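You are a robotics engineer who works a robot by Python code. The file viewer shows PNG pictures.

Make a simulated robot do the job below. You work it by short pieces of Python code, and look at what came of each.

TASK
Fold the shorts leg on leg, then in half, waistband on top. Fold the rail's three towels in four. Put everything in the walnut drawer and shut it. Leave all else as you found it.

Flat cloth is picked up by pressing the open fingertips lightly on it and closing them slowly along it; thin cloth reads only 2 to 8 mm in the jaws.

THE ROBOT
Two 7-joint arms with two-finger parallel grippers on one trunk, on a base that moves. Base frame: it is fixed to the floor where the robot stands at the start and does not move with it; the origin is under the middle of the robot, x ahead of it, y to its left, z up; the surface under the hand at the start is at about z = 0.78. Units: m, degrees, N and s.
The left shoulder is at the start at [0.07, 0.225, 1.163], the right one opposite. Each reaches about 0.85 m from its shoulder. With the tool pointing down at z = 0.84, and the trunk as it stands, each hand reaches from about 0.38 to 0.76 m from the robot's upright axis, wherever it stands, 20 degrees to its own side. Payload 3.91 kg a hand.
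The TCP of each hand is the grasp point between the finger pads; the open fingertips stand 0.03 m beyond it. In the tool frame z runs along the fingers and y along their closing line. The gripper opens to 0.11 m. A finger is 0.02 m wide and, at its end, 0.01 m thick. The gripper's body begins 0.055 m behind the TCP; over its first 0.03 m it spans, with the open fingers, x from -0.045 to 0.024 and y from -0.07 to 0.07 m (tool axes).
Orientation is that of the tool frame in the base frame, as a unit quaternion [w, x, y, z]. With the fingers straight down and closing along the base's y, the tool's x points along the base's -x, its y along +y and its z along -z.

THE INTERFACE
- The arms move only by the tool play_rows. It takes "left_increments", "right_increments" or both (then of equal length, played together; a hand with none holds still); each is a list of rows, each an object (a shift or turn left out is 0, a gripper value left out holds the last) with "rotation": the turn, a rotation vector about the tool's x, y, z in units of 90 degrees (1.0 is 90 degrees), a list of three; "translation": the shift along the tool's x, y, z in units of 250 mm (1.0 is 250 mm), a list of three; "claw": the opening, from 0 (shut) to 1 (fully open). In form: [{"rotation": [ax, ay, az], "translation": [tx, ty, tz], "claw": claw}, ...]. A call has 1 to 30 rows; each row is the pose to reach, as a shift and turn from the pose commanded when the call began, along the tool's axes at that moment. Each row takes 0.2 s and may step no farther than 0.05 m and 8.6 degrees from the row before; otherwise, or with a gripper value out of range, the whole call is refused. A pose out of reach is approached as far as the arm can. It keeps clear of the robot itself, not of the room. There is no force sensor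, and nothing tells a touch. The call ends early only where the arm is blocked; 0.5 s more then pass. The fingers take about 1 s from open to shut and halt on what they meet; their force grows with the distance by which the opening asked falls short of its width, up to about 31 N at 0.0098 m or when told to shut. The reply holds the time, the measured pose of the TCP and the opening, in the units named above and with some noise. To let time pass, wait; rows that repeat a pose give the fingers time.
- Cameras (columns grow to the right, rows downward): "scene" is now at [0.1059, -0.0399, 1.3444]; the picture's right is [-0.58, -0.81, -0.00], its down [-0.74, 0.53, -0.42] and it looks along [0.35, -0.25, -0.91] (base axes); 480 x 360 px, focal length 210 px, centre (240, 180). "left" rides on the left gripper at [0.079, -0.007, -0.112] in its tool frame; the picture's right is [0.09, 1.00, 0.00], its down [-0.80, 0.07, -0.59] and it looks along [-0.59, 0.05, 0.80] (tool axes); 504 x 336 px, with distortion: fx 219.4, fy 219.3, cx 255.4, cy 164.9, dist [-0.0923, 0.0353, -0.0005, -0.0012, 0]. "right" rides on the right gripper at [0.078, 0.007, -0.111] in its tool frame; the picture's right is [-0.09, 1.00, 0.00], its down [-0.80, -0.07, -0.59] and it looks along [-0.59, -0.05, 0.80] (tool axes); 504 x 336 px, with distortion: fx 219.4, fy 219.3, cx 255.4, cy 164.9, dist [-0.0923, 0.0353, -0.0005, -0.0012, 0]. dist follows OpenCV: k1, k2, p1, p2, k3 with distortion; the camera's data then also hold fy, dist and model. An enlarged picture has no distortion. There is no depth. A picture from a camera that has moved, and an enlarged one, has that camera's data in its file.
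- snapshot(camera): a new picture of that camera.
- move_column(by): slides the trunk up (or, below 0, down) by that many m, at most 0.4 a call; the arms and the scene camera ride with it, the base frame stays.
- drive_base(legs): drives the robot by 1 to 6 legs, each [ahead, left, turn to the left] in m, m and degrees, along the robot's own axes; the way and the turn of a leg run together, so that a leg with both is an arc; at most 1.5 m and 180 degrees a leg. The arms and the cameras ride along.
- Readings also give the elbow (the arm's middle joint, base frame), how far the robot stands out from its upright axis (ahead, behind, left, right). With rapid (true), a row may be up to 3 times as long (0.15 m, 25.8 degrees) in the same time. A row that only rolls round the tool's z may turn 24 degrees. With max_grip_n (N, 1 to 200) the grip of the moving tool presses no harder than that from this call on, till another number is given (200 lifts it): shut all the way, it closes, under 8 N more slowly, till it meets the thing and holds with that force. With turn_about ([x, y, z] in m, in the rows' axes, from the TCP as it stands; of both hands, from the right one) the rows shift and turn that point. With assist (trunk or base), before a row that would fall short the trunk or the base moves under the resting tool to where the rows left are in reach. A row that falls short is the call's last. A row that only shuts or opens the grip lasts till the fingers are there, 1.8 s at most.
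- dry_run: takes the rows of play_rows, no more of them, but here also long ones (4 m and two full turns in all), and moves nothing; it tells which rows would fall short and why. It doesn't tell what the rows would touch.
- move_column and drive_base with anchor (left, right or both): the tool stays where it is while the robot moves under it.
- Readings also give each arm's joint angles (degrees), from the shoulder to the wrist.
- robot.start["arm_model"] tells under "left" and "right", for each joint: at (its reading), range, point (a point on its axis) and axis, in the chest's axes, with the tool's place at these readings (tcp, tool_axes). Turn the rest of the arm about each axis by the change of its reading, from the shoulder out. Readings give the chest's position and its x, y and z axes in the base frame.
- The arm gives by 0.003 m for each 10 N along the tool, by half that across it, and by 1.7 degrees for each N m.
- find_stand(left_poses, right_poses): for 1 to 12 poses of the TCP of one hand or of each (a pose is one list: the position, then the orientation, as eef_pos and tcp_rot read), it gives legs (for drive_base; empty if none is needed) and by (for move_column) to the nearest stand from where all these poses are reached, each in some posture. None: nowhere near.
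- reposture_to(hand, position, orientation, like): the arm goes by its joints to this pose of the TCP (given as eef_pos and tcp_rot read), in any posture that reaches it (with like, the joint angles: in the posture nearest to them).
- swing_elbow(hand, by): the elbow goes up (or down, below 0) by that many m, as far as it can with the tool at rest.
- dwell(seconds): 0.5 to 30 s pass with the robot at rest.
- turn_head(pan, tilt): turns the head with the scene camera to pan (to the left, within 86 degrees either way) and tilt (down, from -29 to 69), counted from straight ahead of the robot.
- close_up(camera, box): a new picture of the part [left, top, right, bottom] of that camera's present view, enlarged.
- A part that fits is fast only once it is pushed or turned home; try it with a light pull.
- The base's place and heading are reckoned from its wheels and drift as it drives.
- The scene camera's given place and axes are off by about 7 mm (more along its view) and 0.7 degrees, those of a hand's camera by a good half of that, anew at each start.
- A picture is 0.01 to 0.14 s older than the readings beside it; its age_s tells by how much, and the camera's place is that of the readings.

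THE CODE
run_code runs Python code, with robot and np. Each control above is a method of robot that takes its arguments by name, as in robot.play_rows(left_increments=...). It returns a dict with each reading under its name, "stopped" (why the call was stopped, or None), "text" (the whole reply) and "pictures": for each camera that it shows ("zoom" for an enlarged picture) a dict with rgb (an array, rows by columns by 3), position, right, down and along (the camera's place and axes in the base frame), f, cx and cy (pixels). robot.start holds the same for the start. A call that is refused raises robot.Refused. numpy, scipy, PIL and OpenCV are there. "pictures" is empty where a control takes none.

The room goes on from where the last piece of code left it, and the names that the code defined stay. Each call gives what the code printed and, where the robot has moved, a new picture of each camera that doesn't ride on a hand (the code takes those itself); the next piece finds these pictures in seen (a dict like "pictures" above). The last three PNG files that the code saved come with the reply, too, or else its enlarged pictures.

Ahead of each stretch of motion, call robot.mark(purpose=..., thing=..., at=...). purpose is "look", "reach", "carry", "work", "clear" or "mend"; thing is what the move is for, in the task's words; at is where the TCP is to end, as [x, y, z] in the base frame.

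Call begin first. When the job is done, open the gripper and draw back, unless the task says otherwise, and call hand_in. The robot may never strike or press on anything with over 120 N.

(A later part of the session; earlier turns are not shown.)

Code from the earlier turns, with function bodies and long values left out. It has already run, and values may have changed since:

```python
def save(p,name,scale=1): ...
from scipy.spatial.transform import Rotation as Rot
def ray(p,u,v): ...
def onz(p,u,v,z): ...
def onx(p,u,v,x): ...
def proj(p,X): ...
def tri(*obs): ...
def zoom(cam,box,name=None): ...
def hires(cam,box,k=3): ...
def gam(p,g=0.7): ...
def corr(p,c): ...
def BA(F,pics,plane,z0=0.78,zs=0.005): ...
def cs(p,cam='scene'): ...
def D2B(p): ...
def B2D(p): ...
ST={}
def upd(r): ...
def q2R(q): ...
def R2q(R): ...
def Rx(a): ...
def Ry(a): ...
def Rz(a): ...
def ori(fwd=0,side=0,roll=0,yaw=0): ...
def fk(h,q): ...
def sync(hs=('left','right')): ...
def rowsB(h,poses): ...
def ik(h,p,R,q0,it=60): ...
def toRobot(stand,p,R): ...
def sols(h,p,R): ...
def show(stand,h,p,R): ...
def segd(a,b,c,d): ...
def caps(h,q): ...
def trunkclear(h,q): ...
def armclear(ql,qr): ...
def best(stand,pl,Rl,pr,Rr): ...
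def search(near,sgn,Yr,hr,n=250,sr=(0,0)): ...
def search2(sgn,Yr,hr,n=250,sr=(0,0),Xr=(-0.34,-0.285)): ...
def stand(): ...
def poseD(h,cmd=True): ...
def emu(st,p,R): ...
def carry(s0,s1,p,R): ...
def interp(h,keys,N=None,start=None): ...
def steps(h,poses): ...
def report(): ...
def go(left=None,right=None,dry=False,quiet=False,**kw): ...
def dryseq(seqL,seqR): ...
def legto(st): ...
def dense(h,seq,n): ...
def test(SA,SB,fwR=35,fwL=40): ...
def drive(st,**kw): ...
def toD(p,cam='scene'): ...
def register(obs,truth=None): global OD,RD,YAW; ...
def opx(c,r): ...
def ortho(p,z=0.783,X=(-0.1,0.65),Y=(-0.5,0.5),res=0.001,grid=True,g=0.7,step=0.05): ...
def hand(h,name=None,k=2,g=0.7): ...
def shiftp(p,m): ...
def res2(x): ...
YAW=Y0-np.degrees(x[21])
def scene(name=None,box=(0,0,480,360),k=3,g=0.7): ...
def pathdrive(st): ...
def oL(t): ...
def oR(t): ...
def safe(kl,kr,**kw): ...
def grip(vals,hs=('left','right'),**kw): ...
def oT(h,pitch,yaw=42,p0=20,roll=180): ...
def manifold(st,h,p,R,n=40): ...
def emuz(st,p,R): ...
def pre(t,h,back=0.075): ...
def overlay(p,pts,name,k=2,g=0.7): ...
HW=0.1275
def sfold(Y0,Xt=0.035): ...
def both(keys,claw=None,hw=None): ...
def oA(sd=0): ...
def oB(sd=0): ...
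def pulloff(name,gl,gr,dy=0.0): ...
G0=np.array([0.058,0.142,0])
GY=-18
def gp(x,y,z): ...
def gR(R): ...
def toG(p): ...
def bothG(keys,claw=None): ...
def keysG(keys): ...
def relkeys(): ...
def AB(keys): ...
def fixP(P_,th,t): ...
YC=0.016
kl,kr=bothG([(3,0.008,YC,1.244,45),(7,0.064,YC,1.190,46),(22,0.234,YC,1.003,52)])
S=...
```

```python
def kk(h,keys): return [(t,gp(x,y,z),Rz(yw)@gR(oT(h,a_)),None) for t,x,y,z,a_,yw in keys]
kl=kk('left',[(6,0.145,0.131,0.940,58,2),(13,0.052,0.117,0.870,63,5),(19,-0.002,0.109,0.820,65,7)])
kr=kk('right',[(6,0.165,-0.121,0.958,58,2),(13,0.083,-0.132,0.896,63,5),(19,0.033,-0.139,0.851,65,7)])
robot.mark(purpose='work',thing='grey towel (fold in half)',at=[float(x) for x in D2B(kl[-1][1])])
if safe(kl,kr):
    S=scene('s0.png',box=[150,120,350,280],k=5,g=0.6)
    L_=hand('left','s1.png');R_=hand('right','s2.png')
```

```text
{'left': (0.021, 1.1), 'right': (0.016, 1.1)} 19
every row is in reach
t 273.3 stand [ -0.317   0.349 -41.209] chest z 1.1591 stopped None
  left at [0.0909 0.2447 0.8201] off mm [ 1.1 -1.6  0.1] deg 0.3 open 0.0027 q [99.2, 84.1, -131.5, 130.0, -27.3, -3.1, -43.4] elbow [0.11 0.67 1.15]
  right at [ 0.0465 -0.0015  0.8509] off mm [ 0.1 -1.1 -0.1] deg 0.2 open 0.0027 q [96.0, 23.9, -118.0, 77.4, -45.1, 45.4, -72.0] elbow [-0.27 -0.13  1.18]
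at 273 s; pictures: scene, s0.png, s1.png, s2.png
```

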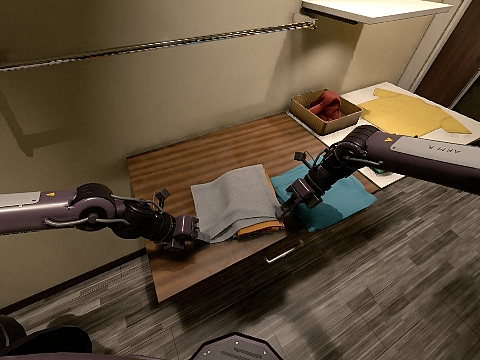

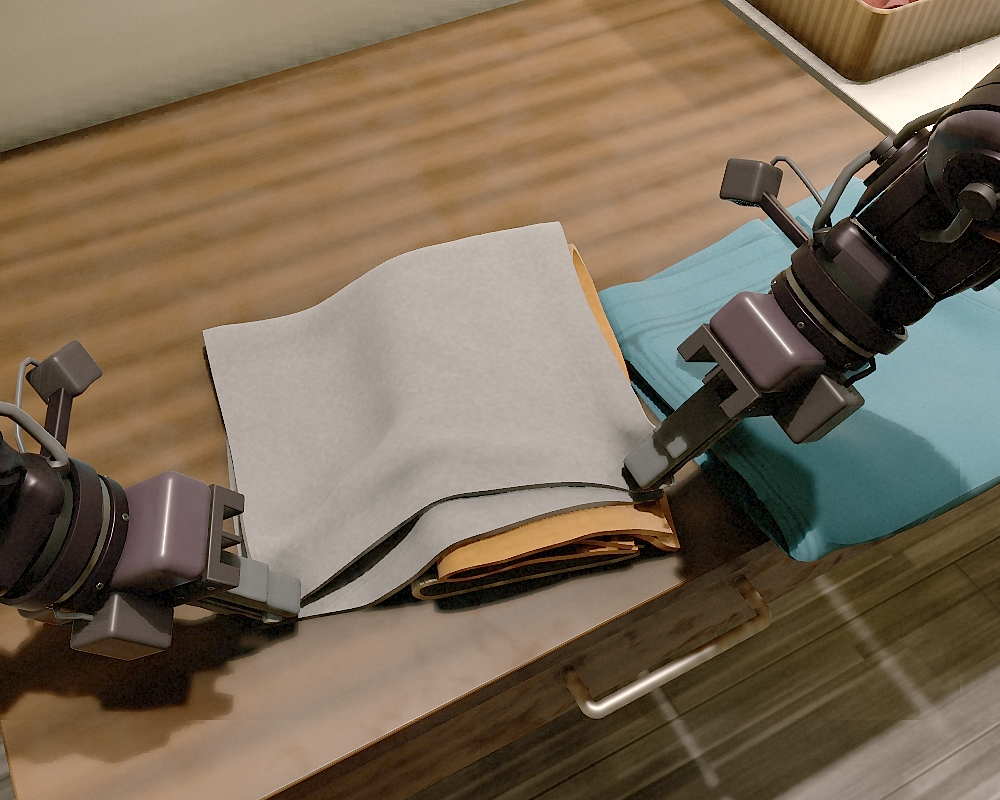

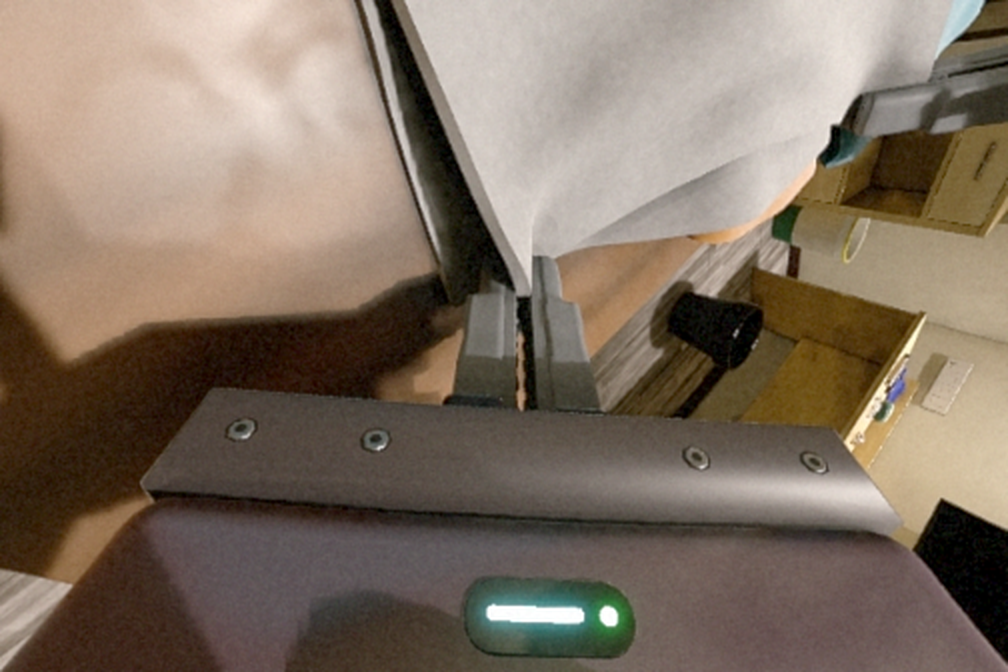

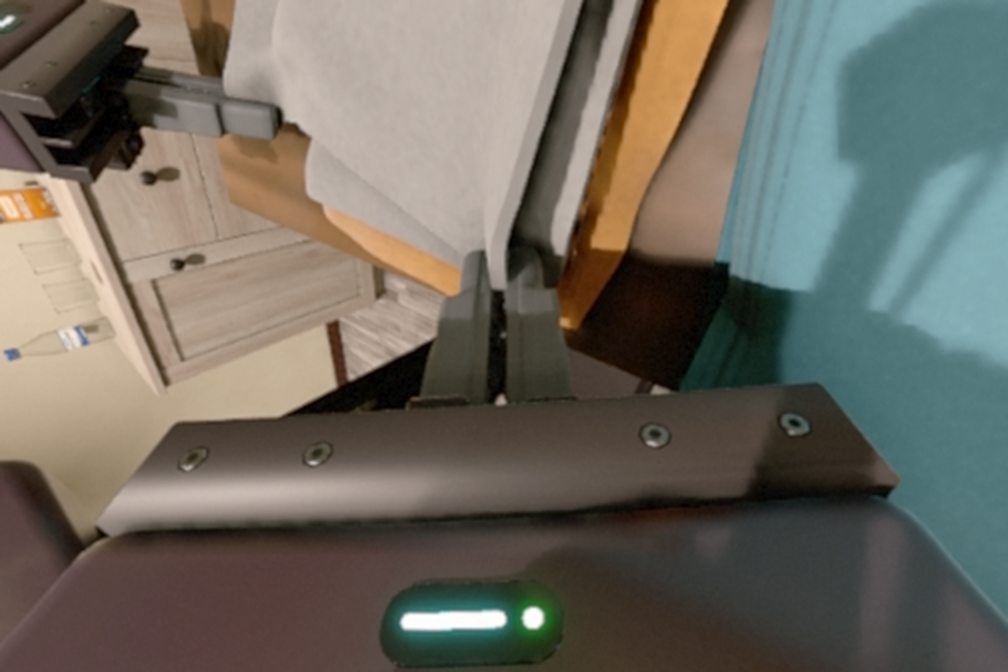

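```python
fl_=toG(onz(S,203,330,.79));fr_=toG(onz(S,559,222,.84));print(np.round(fl_,3),np.round(fr_,3))
G0o,GYo=G0.copy(),GY
# new frame along the grey towel: origin at the middle of its tail
org=gp(0.012,-0.012,0);G0=org;GY=GYo+6.5
print('left front',np.round(toG(G0o+Rz(GYo)@np.array([-0.005,0.108,.783])),3),'left far',np.round(toG(onz(S,203,330,.79)),3),'right far',np.round(toG(onz(S,559,222,.84)),3),'right front',np.round(toG(G0o+Rz(GYo)@np.array([0.034,-0.139,.815])),3))
rk=relkeys()
robot.mark(purpose='clear',thing='grey towel',at=[float(x) for x in D2B(rk['left'][1][1])])
go(rk['left'],rk['right'],quiet=True)
robot.mark(purpose='reach',thing='grey towel (left edge)',at=[float(x) for x in D2B(gp(0.2,0.103,0.812))])
if safe([(12,gp(0.2,0.103,0.865),gR(oB(-4)),0.455)],[(6,gp(0.018,-0.03,0.905),Rot.from_matrix([poseD('right')[1],gR(oA(-4))]).mean().as_matrix(),0.455),(12,gp(0.018,0.103,0.865),gR(oA(-4)),0.455)]):
    L_=hand('left','s1.png');R_=hand('right','s2.png')
```

```text
[0.217 0.135 0.79 ] [ 0.234 -0.12   0.84 ]
left front [-0.003  0.121  0.783] left far [0.221 0.123 0.79 ] right far [ 0.208 -0.133  0.84 ] right front [ 0.007 -0.129  0.815]
{'left': (0.022, 3.3), 'right': (0.028, 5.0)} 12
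every row is in reach
t 278.3 stand [ -0.317   0.349 -41.209] chest z 1.1594 stopped None
  left at [0.283  0.1865 0.8653] off mm [ 0.7 -1.4  0.3] deg 0.3 open 0.0493 q [101.5, 48.2, -112.8, 94.9, -67.7, -7.6, -14.1] elbow [0.18 0.49 1.19]
  right at [0.1038 0.2237 0.8644] off mm [-0.1 -0.6 -0.6] deg 0.2 open 0.05 q [95.8, -14.2, -110.2, 99.8, -65.7, -43.6, -8.5] elbow [-0.14  0.02  1.18]
at 278 s; pictures: scene, s1.png, s2.png
```

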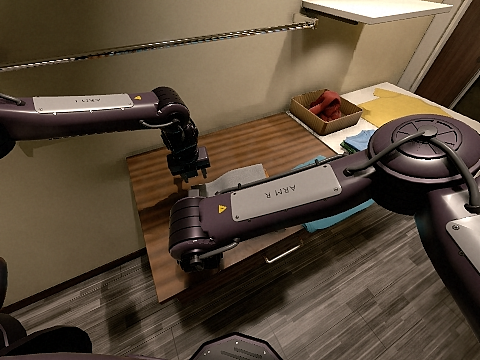

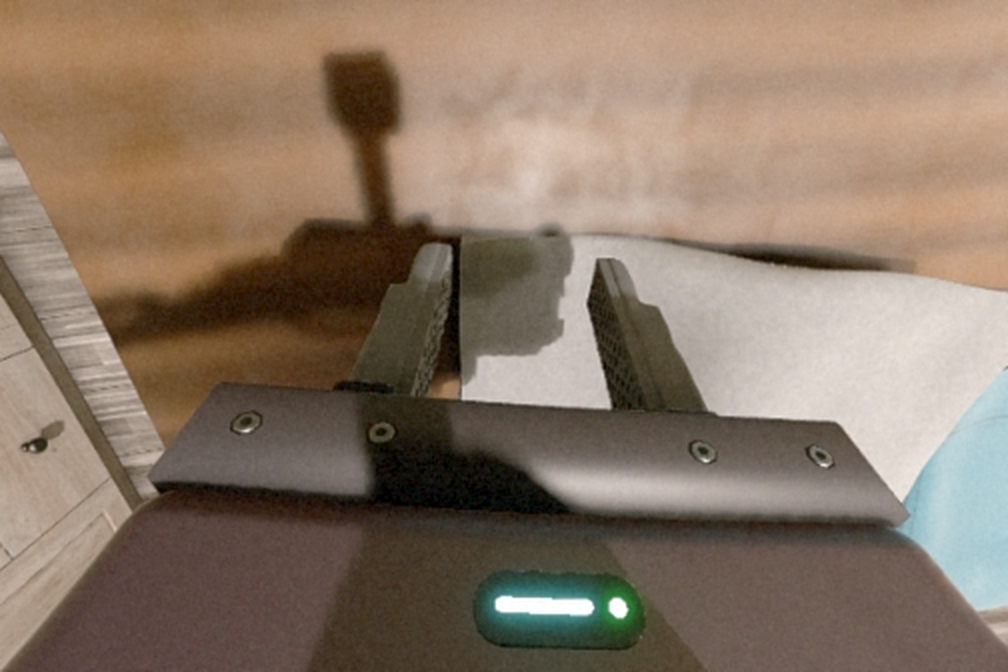

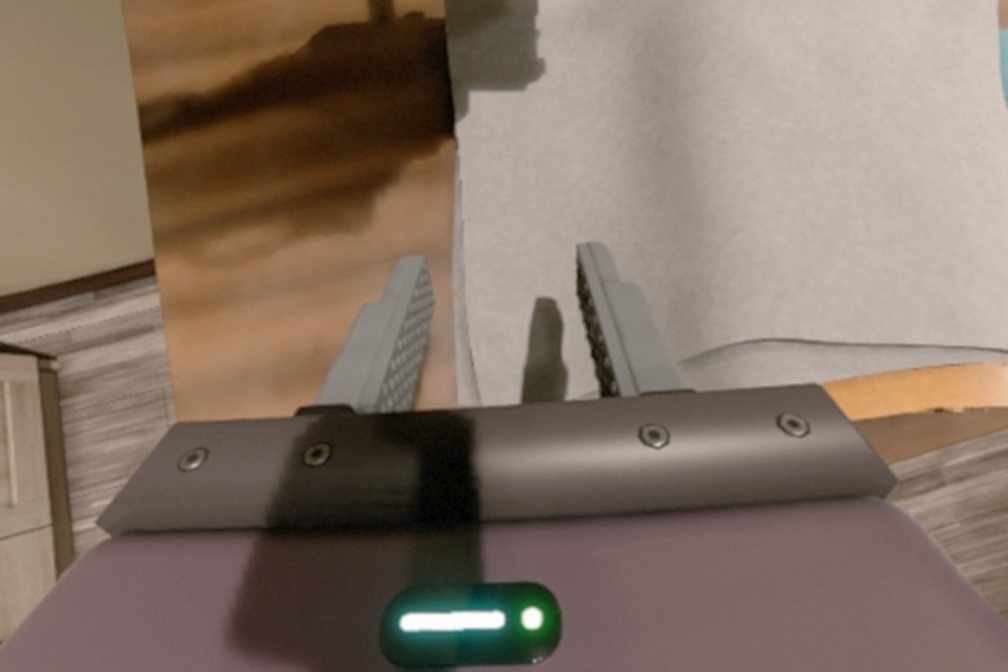

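```python
for nm,(P_,c,r,z) in dict(far=(L_,460,238,.789),e1=(L_,462,395,.787),farm=(L_,780,266,.825),re=(L_,1003,375,.84),re1=(L_,905,500,.83),e2=(R_,455,140,.787),eb=(R_,454,300,.783),et=(R_,467,300,.787),et2=(R_,477,395,.787),hem=(R_,780,340,.835),hem2=(R_,1000,349,.822),tail=(R_,990,364,.818),re2=(R_,1000,60,.83)).items():
    print(nm,np.round(toG(onz(P_,c/2,r/2,z)),3))
```

```text
far [0.213 0.124 0.789]
e1 [0.131 0.119 0.787]
farm [ 0.218 -0.01   0.825]
re [ 0.178 -0.13   0.84 ]
re1 [ 0.094 -0.13   0.83 ]
e2 [0.132 0.12  0.787]
eb [0.046 0.125 0.783]
et [0.045 0.118 0.787]
et2 [-0.001  0.116  0.787]
hem [ 0.011 -0.005  0.835]
hem2 [ 0.002 -0.112  0.822]
tail [-0.004 -0.111  0.818]
re2 [ 0.133 -0.133  0.83 ]
at 278 s; pictures: none, as the robot has not moved
```

```python
xa,xb=0.015,0.187
go(*AB([(4,0.104,0.8085,0.812,-4,0.455)]),quiet=True)
go(*AB([(4,0.088,0.8085,0.812,-4,0.0)]))
if all(0.0065<ST[h+'_opening']<0.013 for h in('left','right')):
    robot.mark(purpose='work',thing='grey towel (fold in four)',at=[float(x) for x in D2B(gp(xb,-0.075,0.86))])
    kl,kr=AB([(3,0.078,0.858,0.861,-4,None),(9,0.008,0.922,0.925,-4,None),(13,-0.045,0.912,0.915,-4,None),(15,-0.062,0.892,0.895,-4,None)])
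    safe(kl,kr)
S=scene('s0.png',box=[150,120,350,280],k=5)
L_=hand('left','s1.png');R_=hand('right','s2.png')
```

```text
t 281.5 stand [ -0.317   0.349 -41.209] chest z 1.1586 stopped None
  left at [0.2673 0.1737 0.8165] off mm [ 0.8 -2.1  4.5] deg 0.7 open 0.0085 q [96.5, 44.8, -115.5, 93.2, -61.2, -10.8, -12.2] elbow [0.18 0.47 1.18]
  right at [0.098  0.2097 0.8125] off mm [ 0.1 -0.4  4. ] deg 0.6 open 0.011 q [87.2, -10.6, -114.8, 97.5, -57.0, -51.0, -18.4] elbow [-0.15 -0.    1.14]
{'left': (0.019, 0.0), 'right': (0.019, 0.0)} 15
every row is in reach
t 285.5 stand [ -0.317   0.349 -41.209] chest z 1.1592 stopped None
  left at [0.2367 0.0271 0.8951] off mm [ 0.1 -1.8  0.1] deg 0.2 open 0.008 q [102.0, 18.0, -112.2, 71.4, -70.1, 1.9, -5.6] elbow [0.15 0.34 1.21]
  right at [0.0679 0.0619 0.8919] off mm [-0.1 -1.2 -0.1] deg 0.1 open 0.0103 q [97.2, 22.0, -110.0, 116.6, -50.1, -42.7, -36.7] elbow [-0.26 -0.12  1.19]
at 286 s; pictures: scene, s0.png, s1.png, s2.png
```

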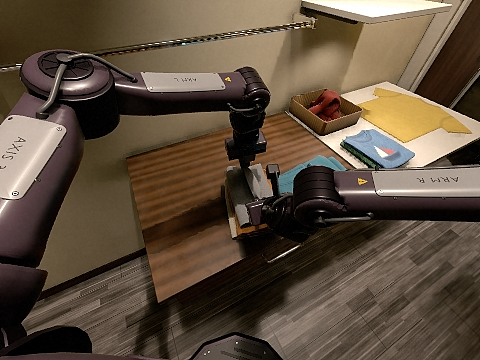

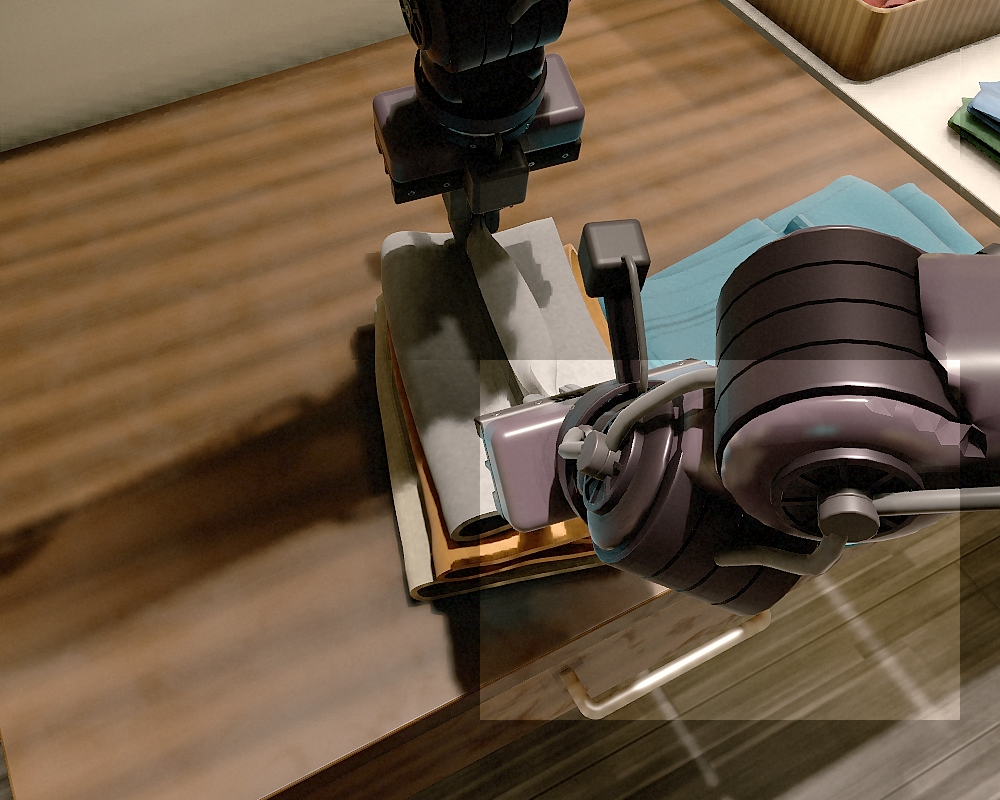

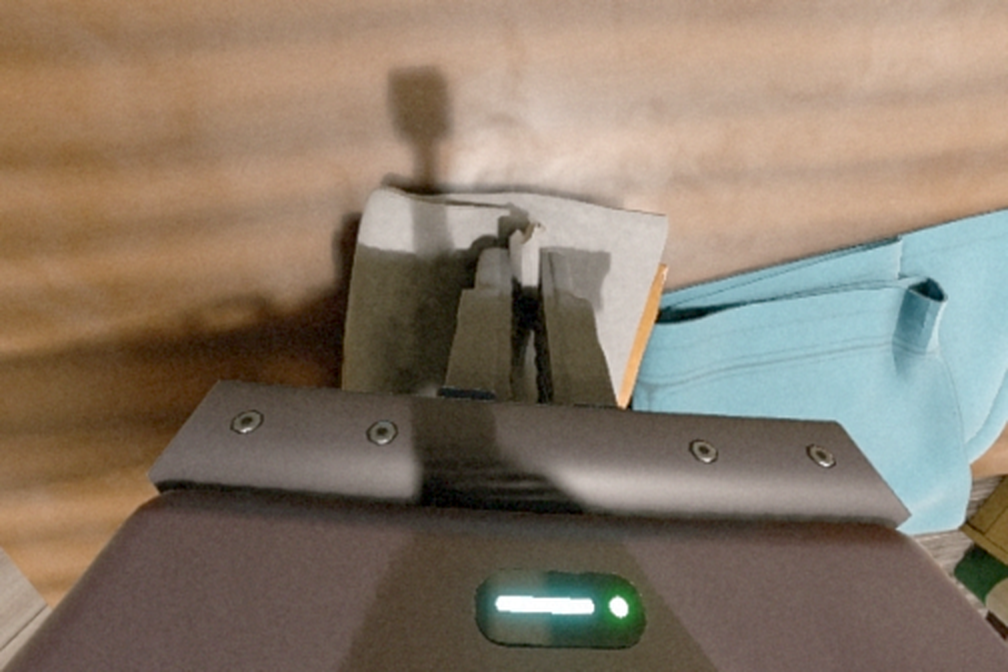

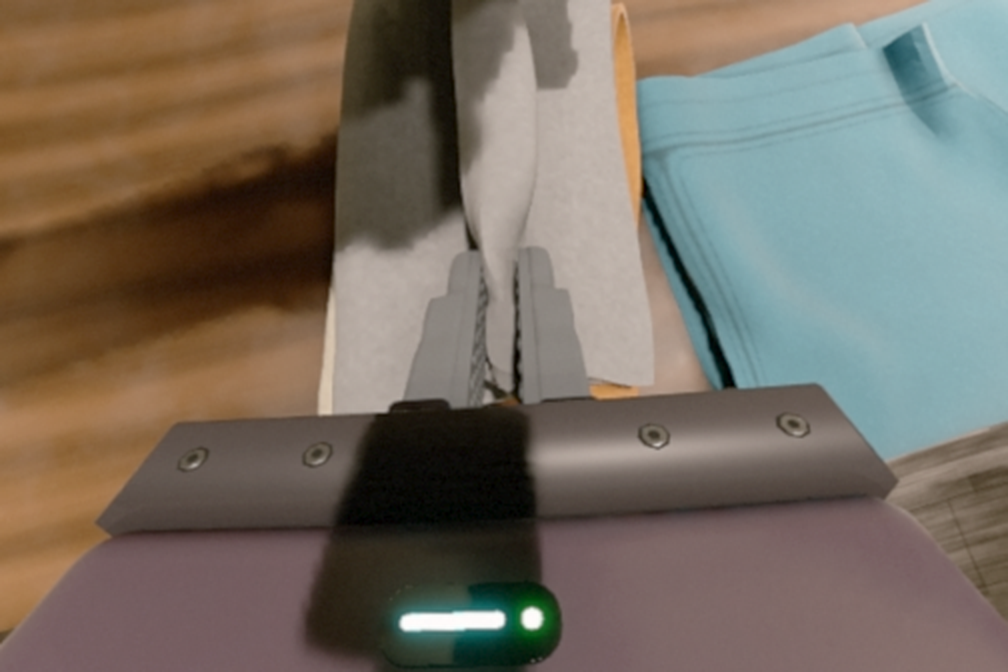

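```python
for nm,(P_,c,r,z) in dict(gfr=(L_,667,216,.838),gr1=(L_,620,400,.83),gfl=(L_,372,200,.845),gl1=(L_,345,350,.845),gr2=(R_,653,384,.822),gr3=(R_,628,180,.828),gl=(R_,334,350,.845),gl2=(R_,340,130,.845)).items():
    print(nm,np.round(toG(onz(P_,c/2,r/2,z)),3))
print(toG(tri((L_,667/2,216/2),(S,552,218))[0]))
```

```text
gfr [ 0.218 -0.129  0.838]
gr1 [ 0.124 -0.128  0.83 ]
gfl [ 0.216 -0.008  0.845]
gl1 [0.153 0.004 0.845]
gr2 [-0.005 -0.132  0.822]
gr3 [ 0.094 -0.129  0.828]
gl [0.017 0.006 0.845]
gl2 [0.118 0.004 0.845]
[ 0.2181 -0.1314  0.8343]
at 286 s; pictures: none, as the robot has not moved
```

```python
go(*AB([(3,-0.076,0.864,0.869,-4,None)]),quiet=True)
robot.mark(purpose='clear',thing='grey towel',at=[float(x) for x in D2B(gp(xb,-0.107,0.94))])
go(*AB([(3,-0.076,0.866,0.871,-4,0.4),(7,-0.102,0.879,0.884,-4,0.62),(11,-0.107,0.938,0.943,-4,0.62)]))
S=scene('s0.png',box=[150,120,350,280],k=5)
L_=hand('left','s1.png');R_=hand('right','s2.png')
```

```text
t 295.5 stand [ -0.317   0.349 -41.209] chest z 1.1591 stopped None
  left at [ 0.2274 -0.0163  0.943 ] off mm [-0.2 -1.1  0. ] deg 0.2 open 0.0678 q [107.2, 7.9, -115.5, 60.9, -71.9, 11.3, -5.9] elbow [0.12 0.3  1.24]
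  right at [0.0586 0.0176 0.9378] off mm [-0.4 -1.4 -0.2] deg 0.1 open 0.0678 q [104.4, 30.9, -109.0, 120.1, -50.4, -34.6, -39.7] elbow [-0.31 -0.14  1.22]
at 295 s; pictures: scene, s0.png, s1.png, s2.png
```

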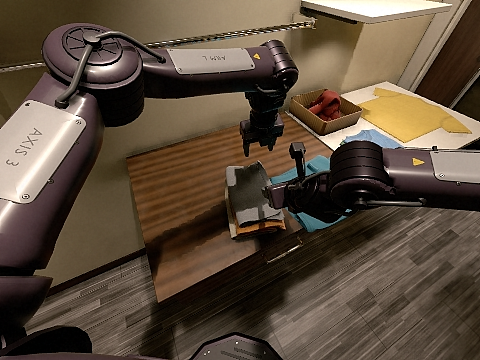

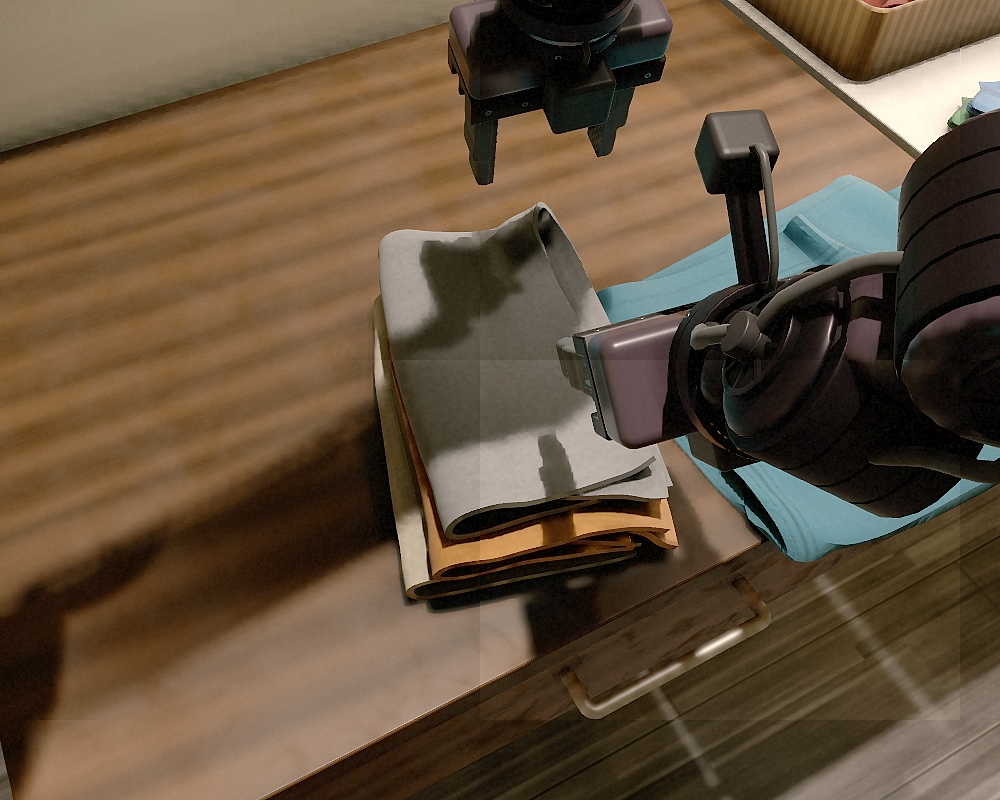

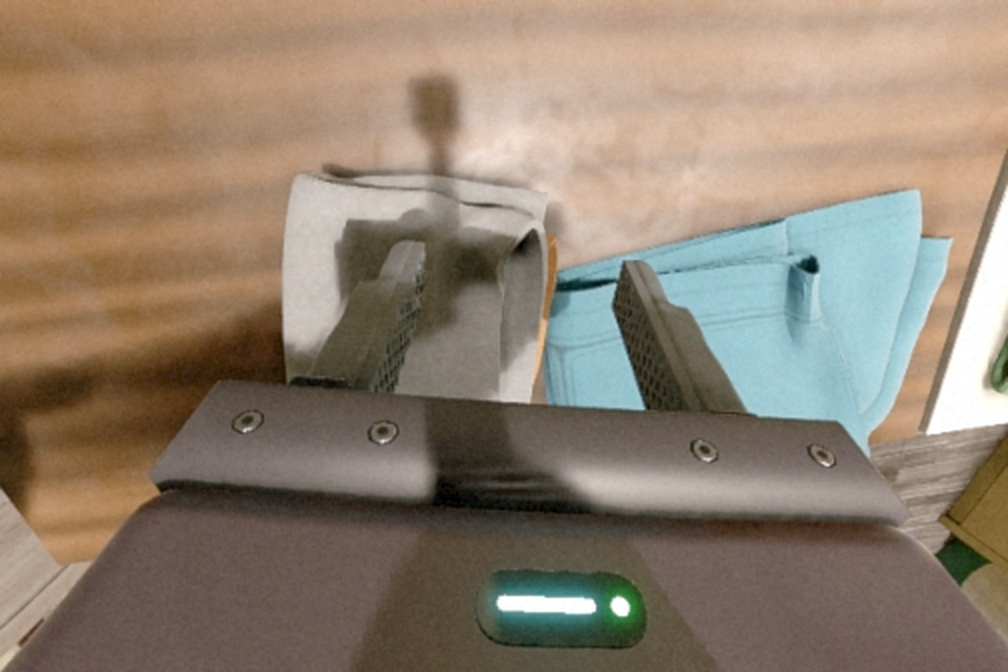

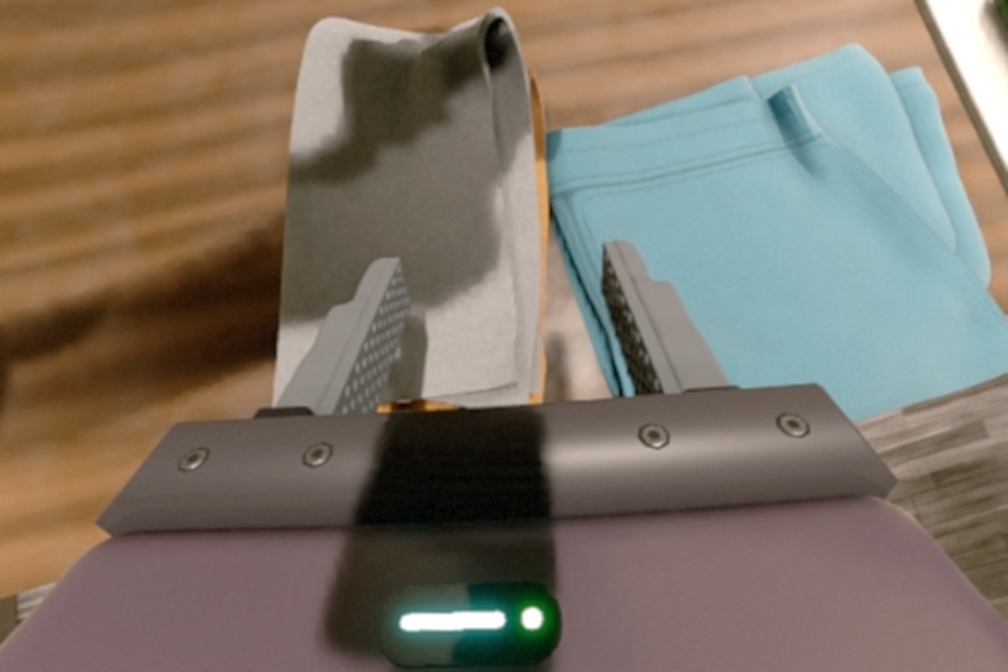

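```python
print({k_:v for k_,v in ST.items() if k_ not in('text','pictures')})
G0n,GYn=G0.copy(),GY
G0,GY=G0o.copy(),GYo
for nm,(P_,c,r,z) in dict(gfl=(L_,295,176,.845),gfr=(L_,546,193,.834),gnl=(S,449,533,.84),gnr=(S,668,497,.822),onl=(S,432,575,.812),onr=(S,678,546,.803),wnl=(S,408,596,.79),wnr=(S,635,555,.785),wfl=(S,375,298,.79)).items():
    q=onz(P_,c/(2 if P_ is not S else 1),r/(2 if P_ is not S else 1),z);print(nm,np.round(toG(q),3),np.round(q,3))
print(tri((L_,538/2,228/2),(R_,497/2,10/2),(S,541,204)))
```

```text
{'stopped': None, 't': 295.5, 'left_eef_pos': [0.5686, -0.2891, 0.943], 'left_tcp_rot': [0.056, 0.978, -0.161, 0.123], 'left_opening': 0.0678, 'left_joint angles': [107.2, 7.9, -115.5, 60.9, -71.9, 11.3, -5.9], 'left_elbow': [0.502, 0.04, 1.24], 'right_eef_pos': [0.4061, -0.2323, 0.9378], 'right_tcp_rot': [0.096, 0.912, -0.143, 0.371], 'right_opening': 0.0678, 'right_joint angles': [104.4, 30.9, -109.0, 120.1, -50.4, -34.6, -39.7], 'right_elbow': [0.023, -0.3401, 1.219], 'trunk travel left (down, up)': [-0.654, 0.286], 'robot x, y, heading': [0.0799, 0.1475, -49.1], 'stands out': [0.7, 0.26, 0.33, 0.43], 'chest position': [0.0826, 0.1429, 1.1591], 'chest axes': [[0.6566, -0.7542, -0.0049], [0.7542, 0.6566, 0.0002], [0.003, -0.0038, 1.0]], 'head pan, tilt': [14.0, 47.9], "left joints allow a turn about the tool's z of": [180.0, -180.0], "right joints allow a turn about the tool's z of": [240.0, -150.0]}
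gfl [0.23  0.006 0.845] [0.279 0.077 0.845]
gfr [ 0.245 -0.115  0.834] [ 0.255 -0.043  0.834]
gnl [ 0.005 -0.006  0.84 ] [0.061 0.134 0.84 ]
gnr [ 0.018 -0.137  0.822] [0.033 0.006 0.822]
onl [-0.004  0.005  0.812] [0.056 0.148 0.812]
onr [-0.004 -0.139  0.803] [0.011 0.011 0.803]
wnl [-0.003  0.019  0.79 ] [0.061 0.161 0.79 ]
wnr [ 0.004 -0.118  0.785] [0.025 0.029 0.785]
wfl [0.228 0.011 0.79 ] [0.278 0.082 0.79 ]
(array([ 0.2433, -0.0306,  0.8639]), [0.0026, 0.0017, 0.0011])
at 295 s; pictures: none, as the robot has not moved
```

```python
print('start in D',B2D([0,0,0]),YAW)
print(robot.start['arm_model']['left'])
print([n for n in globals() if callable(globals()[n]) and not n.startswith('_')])
print(robot.start['stands out'] if 'stands out' in robot.start else robot.start.keys())
```

```text
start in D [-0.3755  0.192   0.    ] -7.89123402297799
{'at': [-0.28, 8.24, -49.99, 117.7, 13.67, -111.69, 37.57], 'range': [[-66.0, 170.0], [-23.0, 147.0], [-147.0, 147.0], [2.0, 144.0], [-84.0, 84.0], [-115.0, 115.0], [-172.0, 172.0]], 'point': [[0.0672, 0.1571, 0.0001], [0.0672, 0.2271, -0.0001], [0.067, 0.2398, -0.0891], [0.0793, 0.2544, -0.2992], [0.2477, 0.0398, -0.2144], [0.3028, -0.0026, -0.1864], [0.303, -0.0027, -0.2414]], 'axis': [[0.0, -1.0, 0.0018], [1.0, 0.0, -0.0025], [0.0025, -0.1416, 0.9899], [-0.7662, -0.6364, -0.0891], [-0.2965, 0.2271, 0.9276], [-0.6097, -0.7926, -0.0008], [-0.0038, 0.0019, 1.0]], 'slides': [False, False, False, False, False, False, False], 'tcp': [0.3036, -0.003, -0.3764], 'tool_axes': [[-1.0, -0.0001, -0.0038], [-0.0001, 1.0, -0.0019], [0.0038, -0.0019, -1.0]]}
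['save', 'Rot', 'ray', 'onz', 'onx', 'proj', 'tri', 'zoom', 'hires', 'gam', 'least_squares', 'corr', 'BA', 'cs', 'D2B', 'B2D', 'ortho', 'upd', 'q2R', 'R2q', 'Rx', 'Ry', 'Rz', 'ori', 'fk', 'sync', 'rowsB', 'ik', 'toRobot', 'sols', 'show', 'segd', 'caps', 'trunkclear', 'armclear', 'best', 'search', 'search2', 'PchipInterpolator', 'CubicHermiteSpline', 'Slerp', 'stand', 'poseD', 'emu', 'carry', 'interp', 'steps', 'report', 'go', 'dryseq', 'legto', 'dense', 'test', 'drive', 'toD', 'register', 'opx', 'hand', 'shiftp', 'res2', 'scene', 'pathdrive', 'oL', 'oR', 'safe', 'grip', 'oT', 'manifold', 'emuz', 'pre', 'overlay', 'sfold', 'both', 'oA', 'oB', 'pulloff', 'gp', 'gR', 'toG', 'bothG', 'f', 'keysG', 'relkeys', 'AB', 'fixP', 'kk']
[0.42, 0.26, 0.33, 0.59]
at 295 s; pictures: none, as the robot has not moved
```

```python
for st in [(-0.68,-0.10,0,1.0),(-0.68,-0.10,0,1.10),(-0.72,-0.10,0,1.0),(-0.66,-0.05,-10,1.0)]:
    print('----',st)
    for h,p,R in [('left',[-0.02,0,0.68],oL(82)),('left',[-0.2,0,0.68],oL(82)),('left',[-0.36,0,0.68],oL(70)),('left',[-0.36,0,0.68],oL(50)),('left',[-0.02,-0.085,0.78],oL(70)),('right',[-0.02,-0.28,0.78],oR(70)),('left',[-0.22,-0.05,0.64],oL(20)),('right',[-0.22,-0.24,0.64],oR(20))]:
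        show(st,h,p,R)
```

```text
---- (-0.68, -0.1, 0, 1.0)
(-0.68, -0.1, 0, 1.0) left [-0.02  0.    0.68] n 7 (40, array([ 33.,  24., -68.,  81.,  44., -31., -51.]), array([ 0.23,  0.33, -0.23]))
(-0.68, -0.1, 0, 1.0) left [-0.2   0.    0.68] n 6 (28, array([-23.,   5., -30., 114.,  30.,  -7., -98.]), array([-0.03,  0.24, -0.28]))
(-0.68, -0.1, 0, 1.0) left [-0.36  0.    0.68] n 6 (10, array([-21.,  32., -69., 132.,  74., -13., -98.]), array([-0.02,  0.37, -0.25]))
(-0.68, -0.1, 0, 1.0) left [-0.36  0.    0.68] n 6 (5, array([ -23.,   20.,  -61.,  139.,   79.,  -36., -119.]), array([-0.04,  0.31, -0.27]))
(-0.68, -0.1, 0, 1.0) left [-0.02 -0.08  0.78] n 7 (48, array([ 69.,  25., -90.,  92.,   2., -66.,  -1.]), array([ 0.33,  0.34, -0.1 ]))
(-0.68, -0.1, 0, 1.0) right [-0.02 -0.28  0.78] n 7 (41, array([ 43.,  47., -60., 103.,   5., -50., -24.]), array([ 0.22, -0.43, -0.15]))
(-0.68, -0.1, 0, 1.0) left [-0.22 -0.05  0.64] n 7 (23, array([ 101.,   16., -124.,  106.,  -57.,  -18.,   88.]), array([0.36, 0.29, 0.04]))
(-0.68, -0.1, 0, 1.0) right [-0.22 -0.24  0.64] n 7 (21, array([  88.,   41., -110.,  112.,  -63.,  -28.,   68.]), array([ 0.31, -0.4 , -0.01]))
---- (-0.68, -0.1, 0, 1.1)
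(-0.68, -0.1, 0, 1.1) left [-0.02  0.    0.68] n 7 (37, array([ 28.,  14., -66.,  59.,  45., -15., -46.]), array([ 0.22,  0.28, -0.26]))
(-0.68, -0.1, 0, 1.1) left [-0.2   0.    0.68] n 7 (24, array([-21.,   1., -26.,  96.,  26.,   8., -91.]), array([-0.02,  0.22, -0.29]))
(-0.68, -0.1, 0, 1.1) left [-0.36  0.    0.68] n 7 (29, array([-32.,  24., -52., 113.,  55.,  -2., -85.]), array([-0.07,  0.33, -0.24]))
(-0.68, -0.1, 0, 1.1) left [-0.36  0.    0.68] n 6 (15, array([-14.,  32., -68., 121.,  69., -37., -87.]), array([ 0.01,  0.37, -0.26]))
(-0.68, -0.1, 0, 1.1) left [-0.02 -0.08  0.78] n 7 (43, array([  66.,   20., -104.,   80.,   17.,  -61.,   -1.]), array([ 0.33,  0.31, -0.12]))
(-0.68, -0.1, 0, 1.1) right [-0.02 -0.28  0.78] n 7 (53, array([ 35.,  41., -63.,  91.,  21., -40., -34.]), array([ 0.21, -0.4 , -0.19]))
(-0.68, -0.1, 0, 1.1) left [-0.22 -0.05  0.64] n 7 (26, array([  71.,   22., -107.,   92.,  -58.,  -37.,   65.]), array([ 0.34,  0.32, -0.1 ]))
(-0.68, -0.1, 0, 1.1) right [-0.22 -0.24  0.64] n 7 (35, array([  74.,   38., -112.,  101.,  -49.,  -35.,   55.]), array([ 0.3 , -0.39, -0.07]))
---- (-0.72, -0.1, 0, 1.0)
(-0.72, -0.1, 0, 1.0) left [-0.02  0.    0.68] n 7 (43, array([ 54.,  25., -94.,  71.,  41., -40., -25.]), array([ 0.29,  0.34, -0.17]))
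(-0.72, -0.1, 0, 1.0) left [-0.2   0.    0.68] n 7 (23, array([-17.,  -0., -25., 109.,  25.,  -8., -99.]), array([-0.  ,  0.22, -0.29]))
(-0.72, -0.1, 0, 1.0) left [-0.36  0.    0.68] n 6 (14, array([-22.,  27., -59., 130.,  64., -17., -98.]), array([-0.03,  0.35, -0.26]))
(-0.72, -0.1, 0, 1.0) left [-0.36  0.    0.68] n 7 (6, array([ 57.,  48., -99., 138., -38., -89.,  44.]), array([ 0.25,  0.44, -0.12]))
(-0.72, -0.1, 0, 1.0) left [-0.02 -0.08  0.78] n 7 (45, array([ 69.,  22., -88.,  82.,  -1., -61.,  -2.]), array([ 0.34,  0.32, -0.1 ]))
(-0.72, -0.1, 0, 1.0) right [-0.02 -0.28  0.78] n 7 (50, array([ 76.,  47., -96.,  94.,  -3., -47.,   6.]), array([ 0.28, -0.43, -0.05]))
(-0.72, -0.1, 0, 1.0) left [-0.22 -0.05  0.64] n 7 (22, array([ 101.,   14., -125.,   98.,  -55.,  -14.,   82.]), array([0.36, 0.28, 0.04]))
(-0.72, -0.1, 0, 1.0) right [-0.22 -0.24  0.64] n 7 (22, array([  88.,   38., -108.,  104.,  -62.,  -24.,   63.]), array([ 0.31, -0.39, -0.01]))
---- (-0.66, -0.05, -10, 1.0)
(-0.66, -0.05, -10, 1.0) left [-0.02  0.    0.68] n 5 (26, array([ 30.,  30., -71.,  88.,  58., -37., -56.]), array([ 0.21,  0.36, -0.23]))
(-0.66, -0.05, -10, 1.0) left [-0.2   0.    0.68] n 6 (25, array([-17.,  16., -46., 115.,  59.,  -8., -93.]), array([-0.  ,  0.3 , -0.28]))
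(-0.66, -0.05, -10, 1.0) left [-0.36  0.    0.68] n 4 (3, array([ -29.,   22.,  -69.,  129.,   81.,   -2., -102.]), array([-0.07,  0.32, -0.25]))
(-0.66, -0.05, -10, 1.0) left [-0.36  0.    0.68] n 6 (3, array([  37.,   43.,  -92.,  141.,  -41., -111.,   49.]), array([ 0.21,  0.42, -0.19]))
(-0.66, -0.05, -10, 1.0) left [-0.02 -0.08  0.78] n 7 (40, array([ 61.,  30., -87.,  98.,  32., -75., -28.]), array([ 0.3 ,  0.36, -0.13]))
(-0.66, -0.05, -10, 1.0) right [-0.02 -0.28  0.78] n 7 (45, array([ 45.,  41., -60.,  99.,  -0., -44., -26.]), array([ 0.24, -0.41, -0.16]))
(-0.66, -0.05, -10, 1.0) left [-0.22 -0.05  0.64] n 7 (21, array([ 100.,   18., -123.,  111.,  -63.,  -21.,  101.]), array([0.35, 0.31, 0.04]))
(-0.66, -0.05, -10, 1.0) right [-0.22 -0.24  0.64] n 7 (24, array([  88.,   38., -110.,  110.,  -60.,  -25.,   58.]), array([ 0.32, -0.39, -0.01]))
at 295 s; pictures: none, as the robot has not moved
```

```python
stD=(-0.70,-0.10,0)
Rp=gR(ori(fwd=4,roll=180))
ER=emu(stD,[-0.20,-0.30,0.93],oR(62))
print(np.round(ER[0],3),np.degrees(Rot.from_matrix(poseD('right')[1].T@ER[1]).magnitude()))
kl=[(4,gp(0.272,-0.062,0.915),gR(ori(fwd=7,roll=180)),0.68),(10,gp(0.270,-0.054,0.8145),Rp,0.68)]
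kr=[(14,ER[0],ER[1],0.62)]
go(kl,kr,dry=True);
```

```text
[-0.072 -0.131  0.93 ] 113.32693251287047
{'left': (0.025, 2.8), 'right': (0.019, 8.1)} 14
left hand would fall short: row 10, 11, 12, 13, 14 (row 10: joint 3 at its end (1 is at the shoulder); short by 0.007 m and 1.0 degrees; another posture of the arm reaches the last pose; with assist the robot looks for a place from which the rows are in reach)
at 295 s; pictures: scene
```

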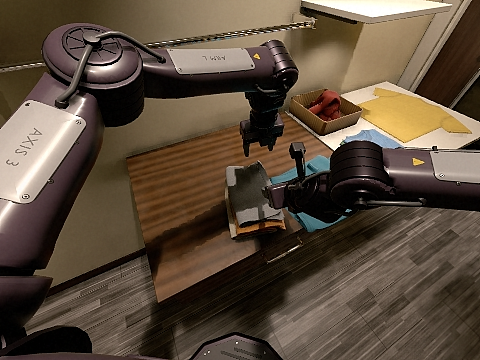

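```python
Rp=gR(ori(fwd=12,roll=180))
kl=[(4,gp(0.268,-0.062,0.915),gR(ori(fwd=13,roll=180)),0.68),(10,gp(0.268,-0.054,0.8155),Rp,0.68)]
kl2=kl+[(14,gp(0.268,-0.054,0.8155),Rp,0.68),(28,gp(0.14,-0.056,0.8155),Rz(5)@Rp,0.68)]
go(kl2,[(15,ER[0],ER[1],0.62)],dry=True);
```

```text
{'left': (0.023, 2.0), 'right': (0.017, 7.6)} 28
every row is in reach
at 295 s; pictures: scene
```

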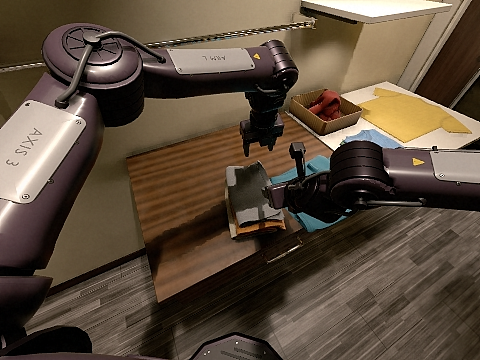

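```python
robot.mark(purpose='reach',thing='towel pile (far end)',at=[float(x) for x in D2B(gp(0.268,-0.054,0.8155))])
go([(5,gp(0.268,-0.062,0.915),gR(ori(fwd=13,roll=180)),0.68),(14,gp(0.268,-0.054,0.8155),Rp,0.68)],[(14,ER[0],ER[1],0.62)],quiet=True)
robot.mark(purpose='work',thing='towel pile (slide it to the table edge)',at=[float(x) for x in D2B(gp(0.14,-0.056,0.8155))])
go([(8,gp(0.205,-0.054,0.8155),Rz(2)@Rp,0.68)])
S=scene('s0.png',box=[150,120,350,280],k=5)
L_=hand('left','s1.png');R_=hand('right','s2.png')
```

```text
t 301.2 stand [ -0.317   0.349 -41.209] chest z 1.1589 stopped None
  left at [0.2362 0.0263 0.816 ] off mm [-0.1 -1.   0.5] deg 0.4 open 0.0747 q [95.1, 11.7, -119.0, 61.8, -64.5, 5.1, -12.0] elbow [0.14 0.31 1.18]
  right at [-0.0724 -0.1321  0.9301] off mm [-0.1 -1.3  0.1] deg 0.1 open 0.0678 q [82.2, 72.5, -110.2, 135.1, -1.5, -61.7, 7.4] elbow [-0.52 -0.15  1.14]
at 301 s; pictures: scene, s0.png, s1.png, s2.png
```

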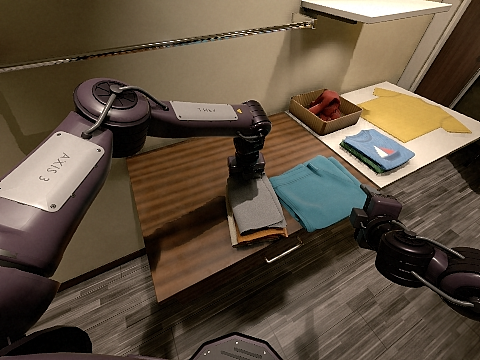

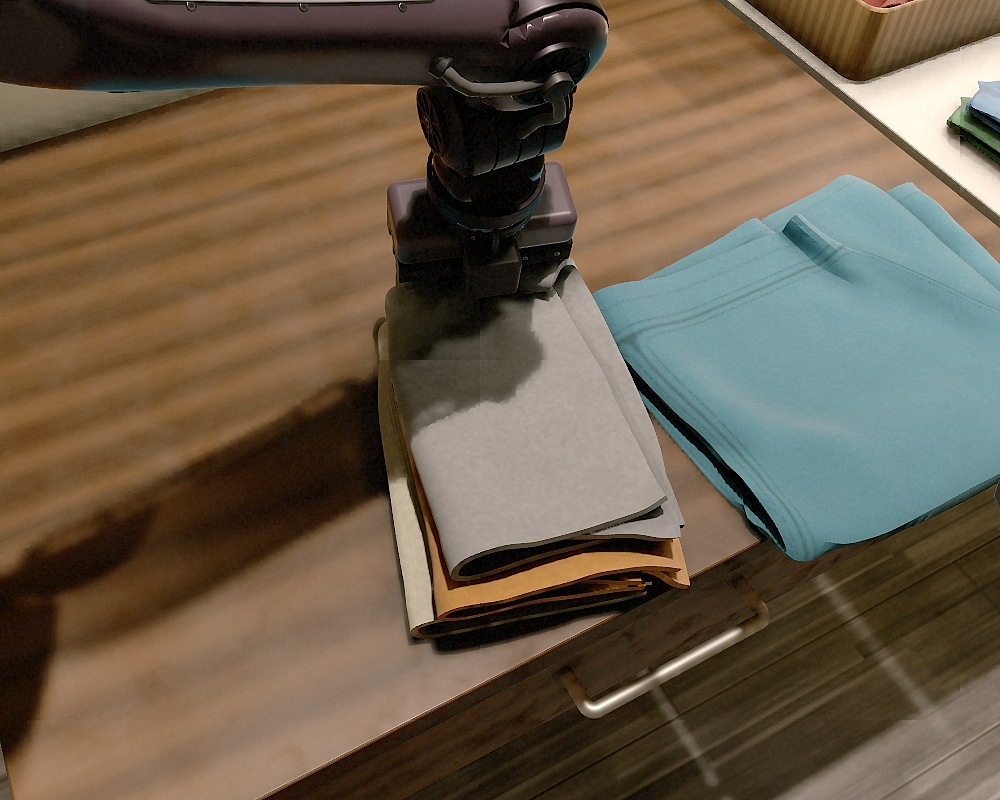

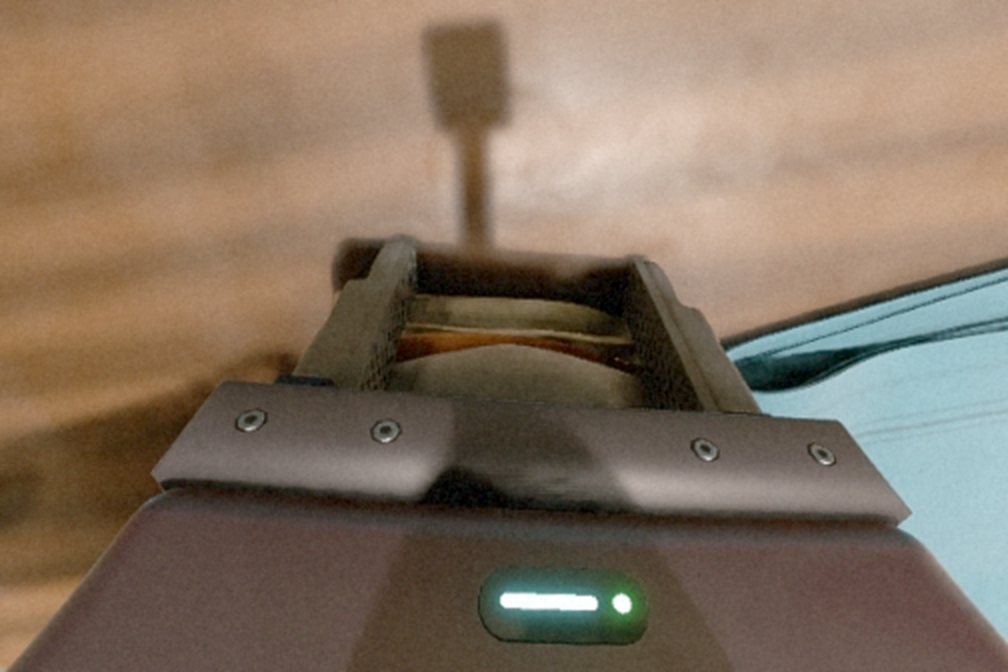

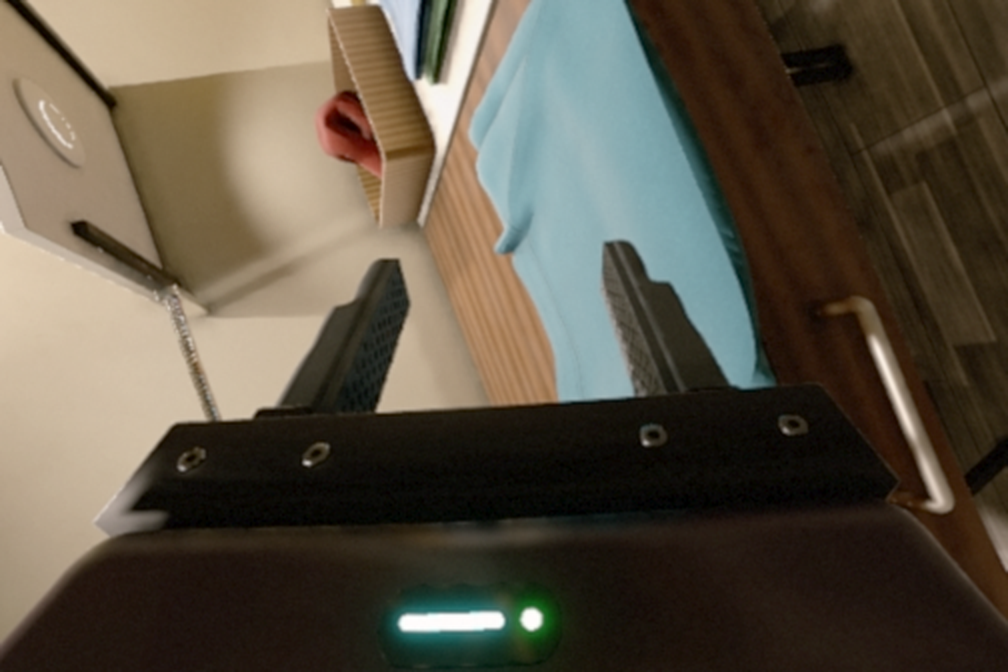

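```python
for nm,(c,r,z) in dict(gnl=(452,573,.84),gnr=(681,537,.822),onl=(437,615,.812),onr=(688,585,.803),wnl=(412,633,.79),wnr=(645,591,.785)).items():
    q=onz(S,c,r,z);print(nm,np.round(toG(q),3),np.round(q,3))
print('handle L',tri((S,592,712),(R_,941/2,503/2)),'R',tri((S,764,617),(R_,862/2,305/2)))
print('handle feet L',tri((S,567,673),(R_,895/2,497/2)),'R',tri((S,740,582),(R_,824/2,312/2)))
go([(10,gp(0.132,-0.055,0.8155),Rz(7)@Rp,0.68)])
S=scene('s0.png',box=[150,140,350,300],k=5)
```

```text
gnl [-0.019 -0.005  0.84 ] [0.038 0.144 0.84 ]
gnr [-0.009 -0.137  0.822] [0.007 0.015 0.822]
onl [-0.028  0.005  0.812] [0.033 0.155 0.812]
onr [-0.029 -0.138  0.803] [-0.012  0.02   0.803]
wnl [-0.026  0.019  0.79 ] [0.039 0.168 0.79 ]
wnr [-0.02  -0.118  0.785] [0.002 0.036 0.785]
handle L (array([-0.0149,  0.071 ,  0.6813]), [0.0003, 0.0003]) R (array([-0.0151, -0.0656,  0.681 ]), [0.0016, 0.0016])
handle feet L (array([0.0126, 0.0725, 0.6815]), [0.0016, 0.0016]) R (array([ 0.0121, -0.0665,  0.6806]), [0.0026, 0.0026])
t 303.7 stand [ -0.317   0.349 -41.209] chest z 1.1597 stopped None
  left at [0.1666 0.0476 0.8155] off mm [ 0.1 -1.3  0. ] deg 0.3 open 0.0747 q [96.1, 14.7, -116.0, 78.5, -68.2, -1.7, 4.6] elbow [0.14 0.32 1.18]
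  right at [-0.0723 -0.1321  0.93  ] off mm [-0.  -1.2  0. ] deg 0.1 open 0.0678 q [82.2, 72.4, -110.5, 135.0, -1.0, -61.7, 7.0] elbow [-0.52 -0.15  1.14]
at 304 s; pictures: scene, s0.png
```

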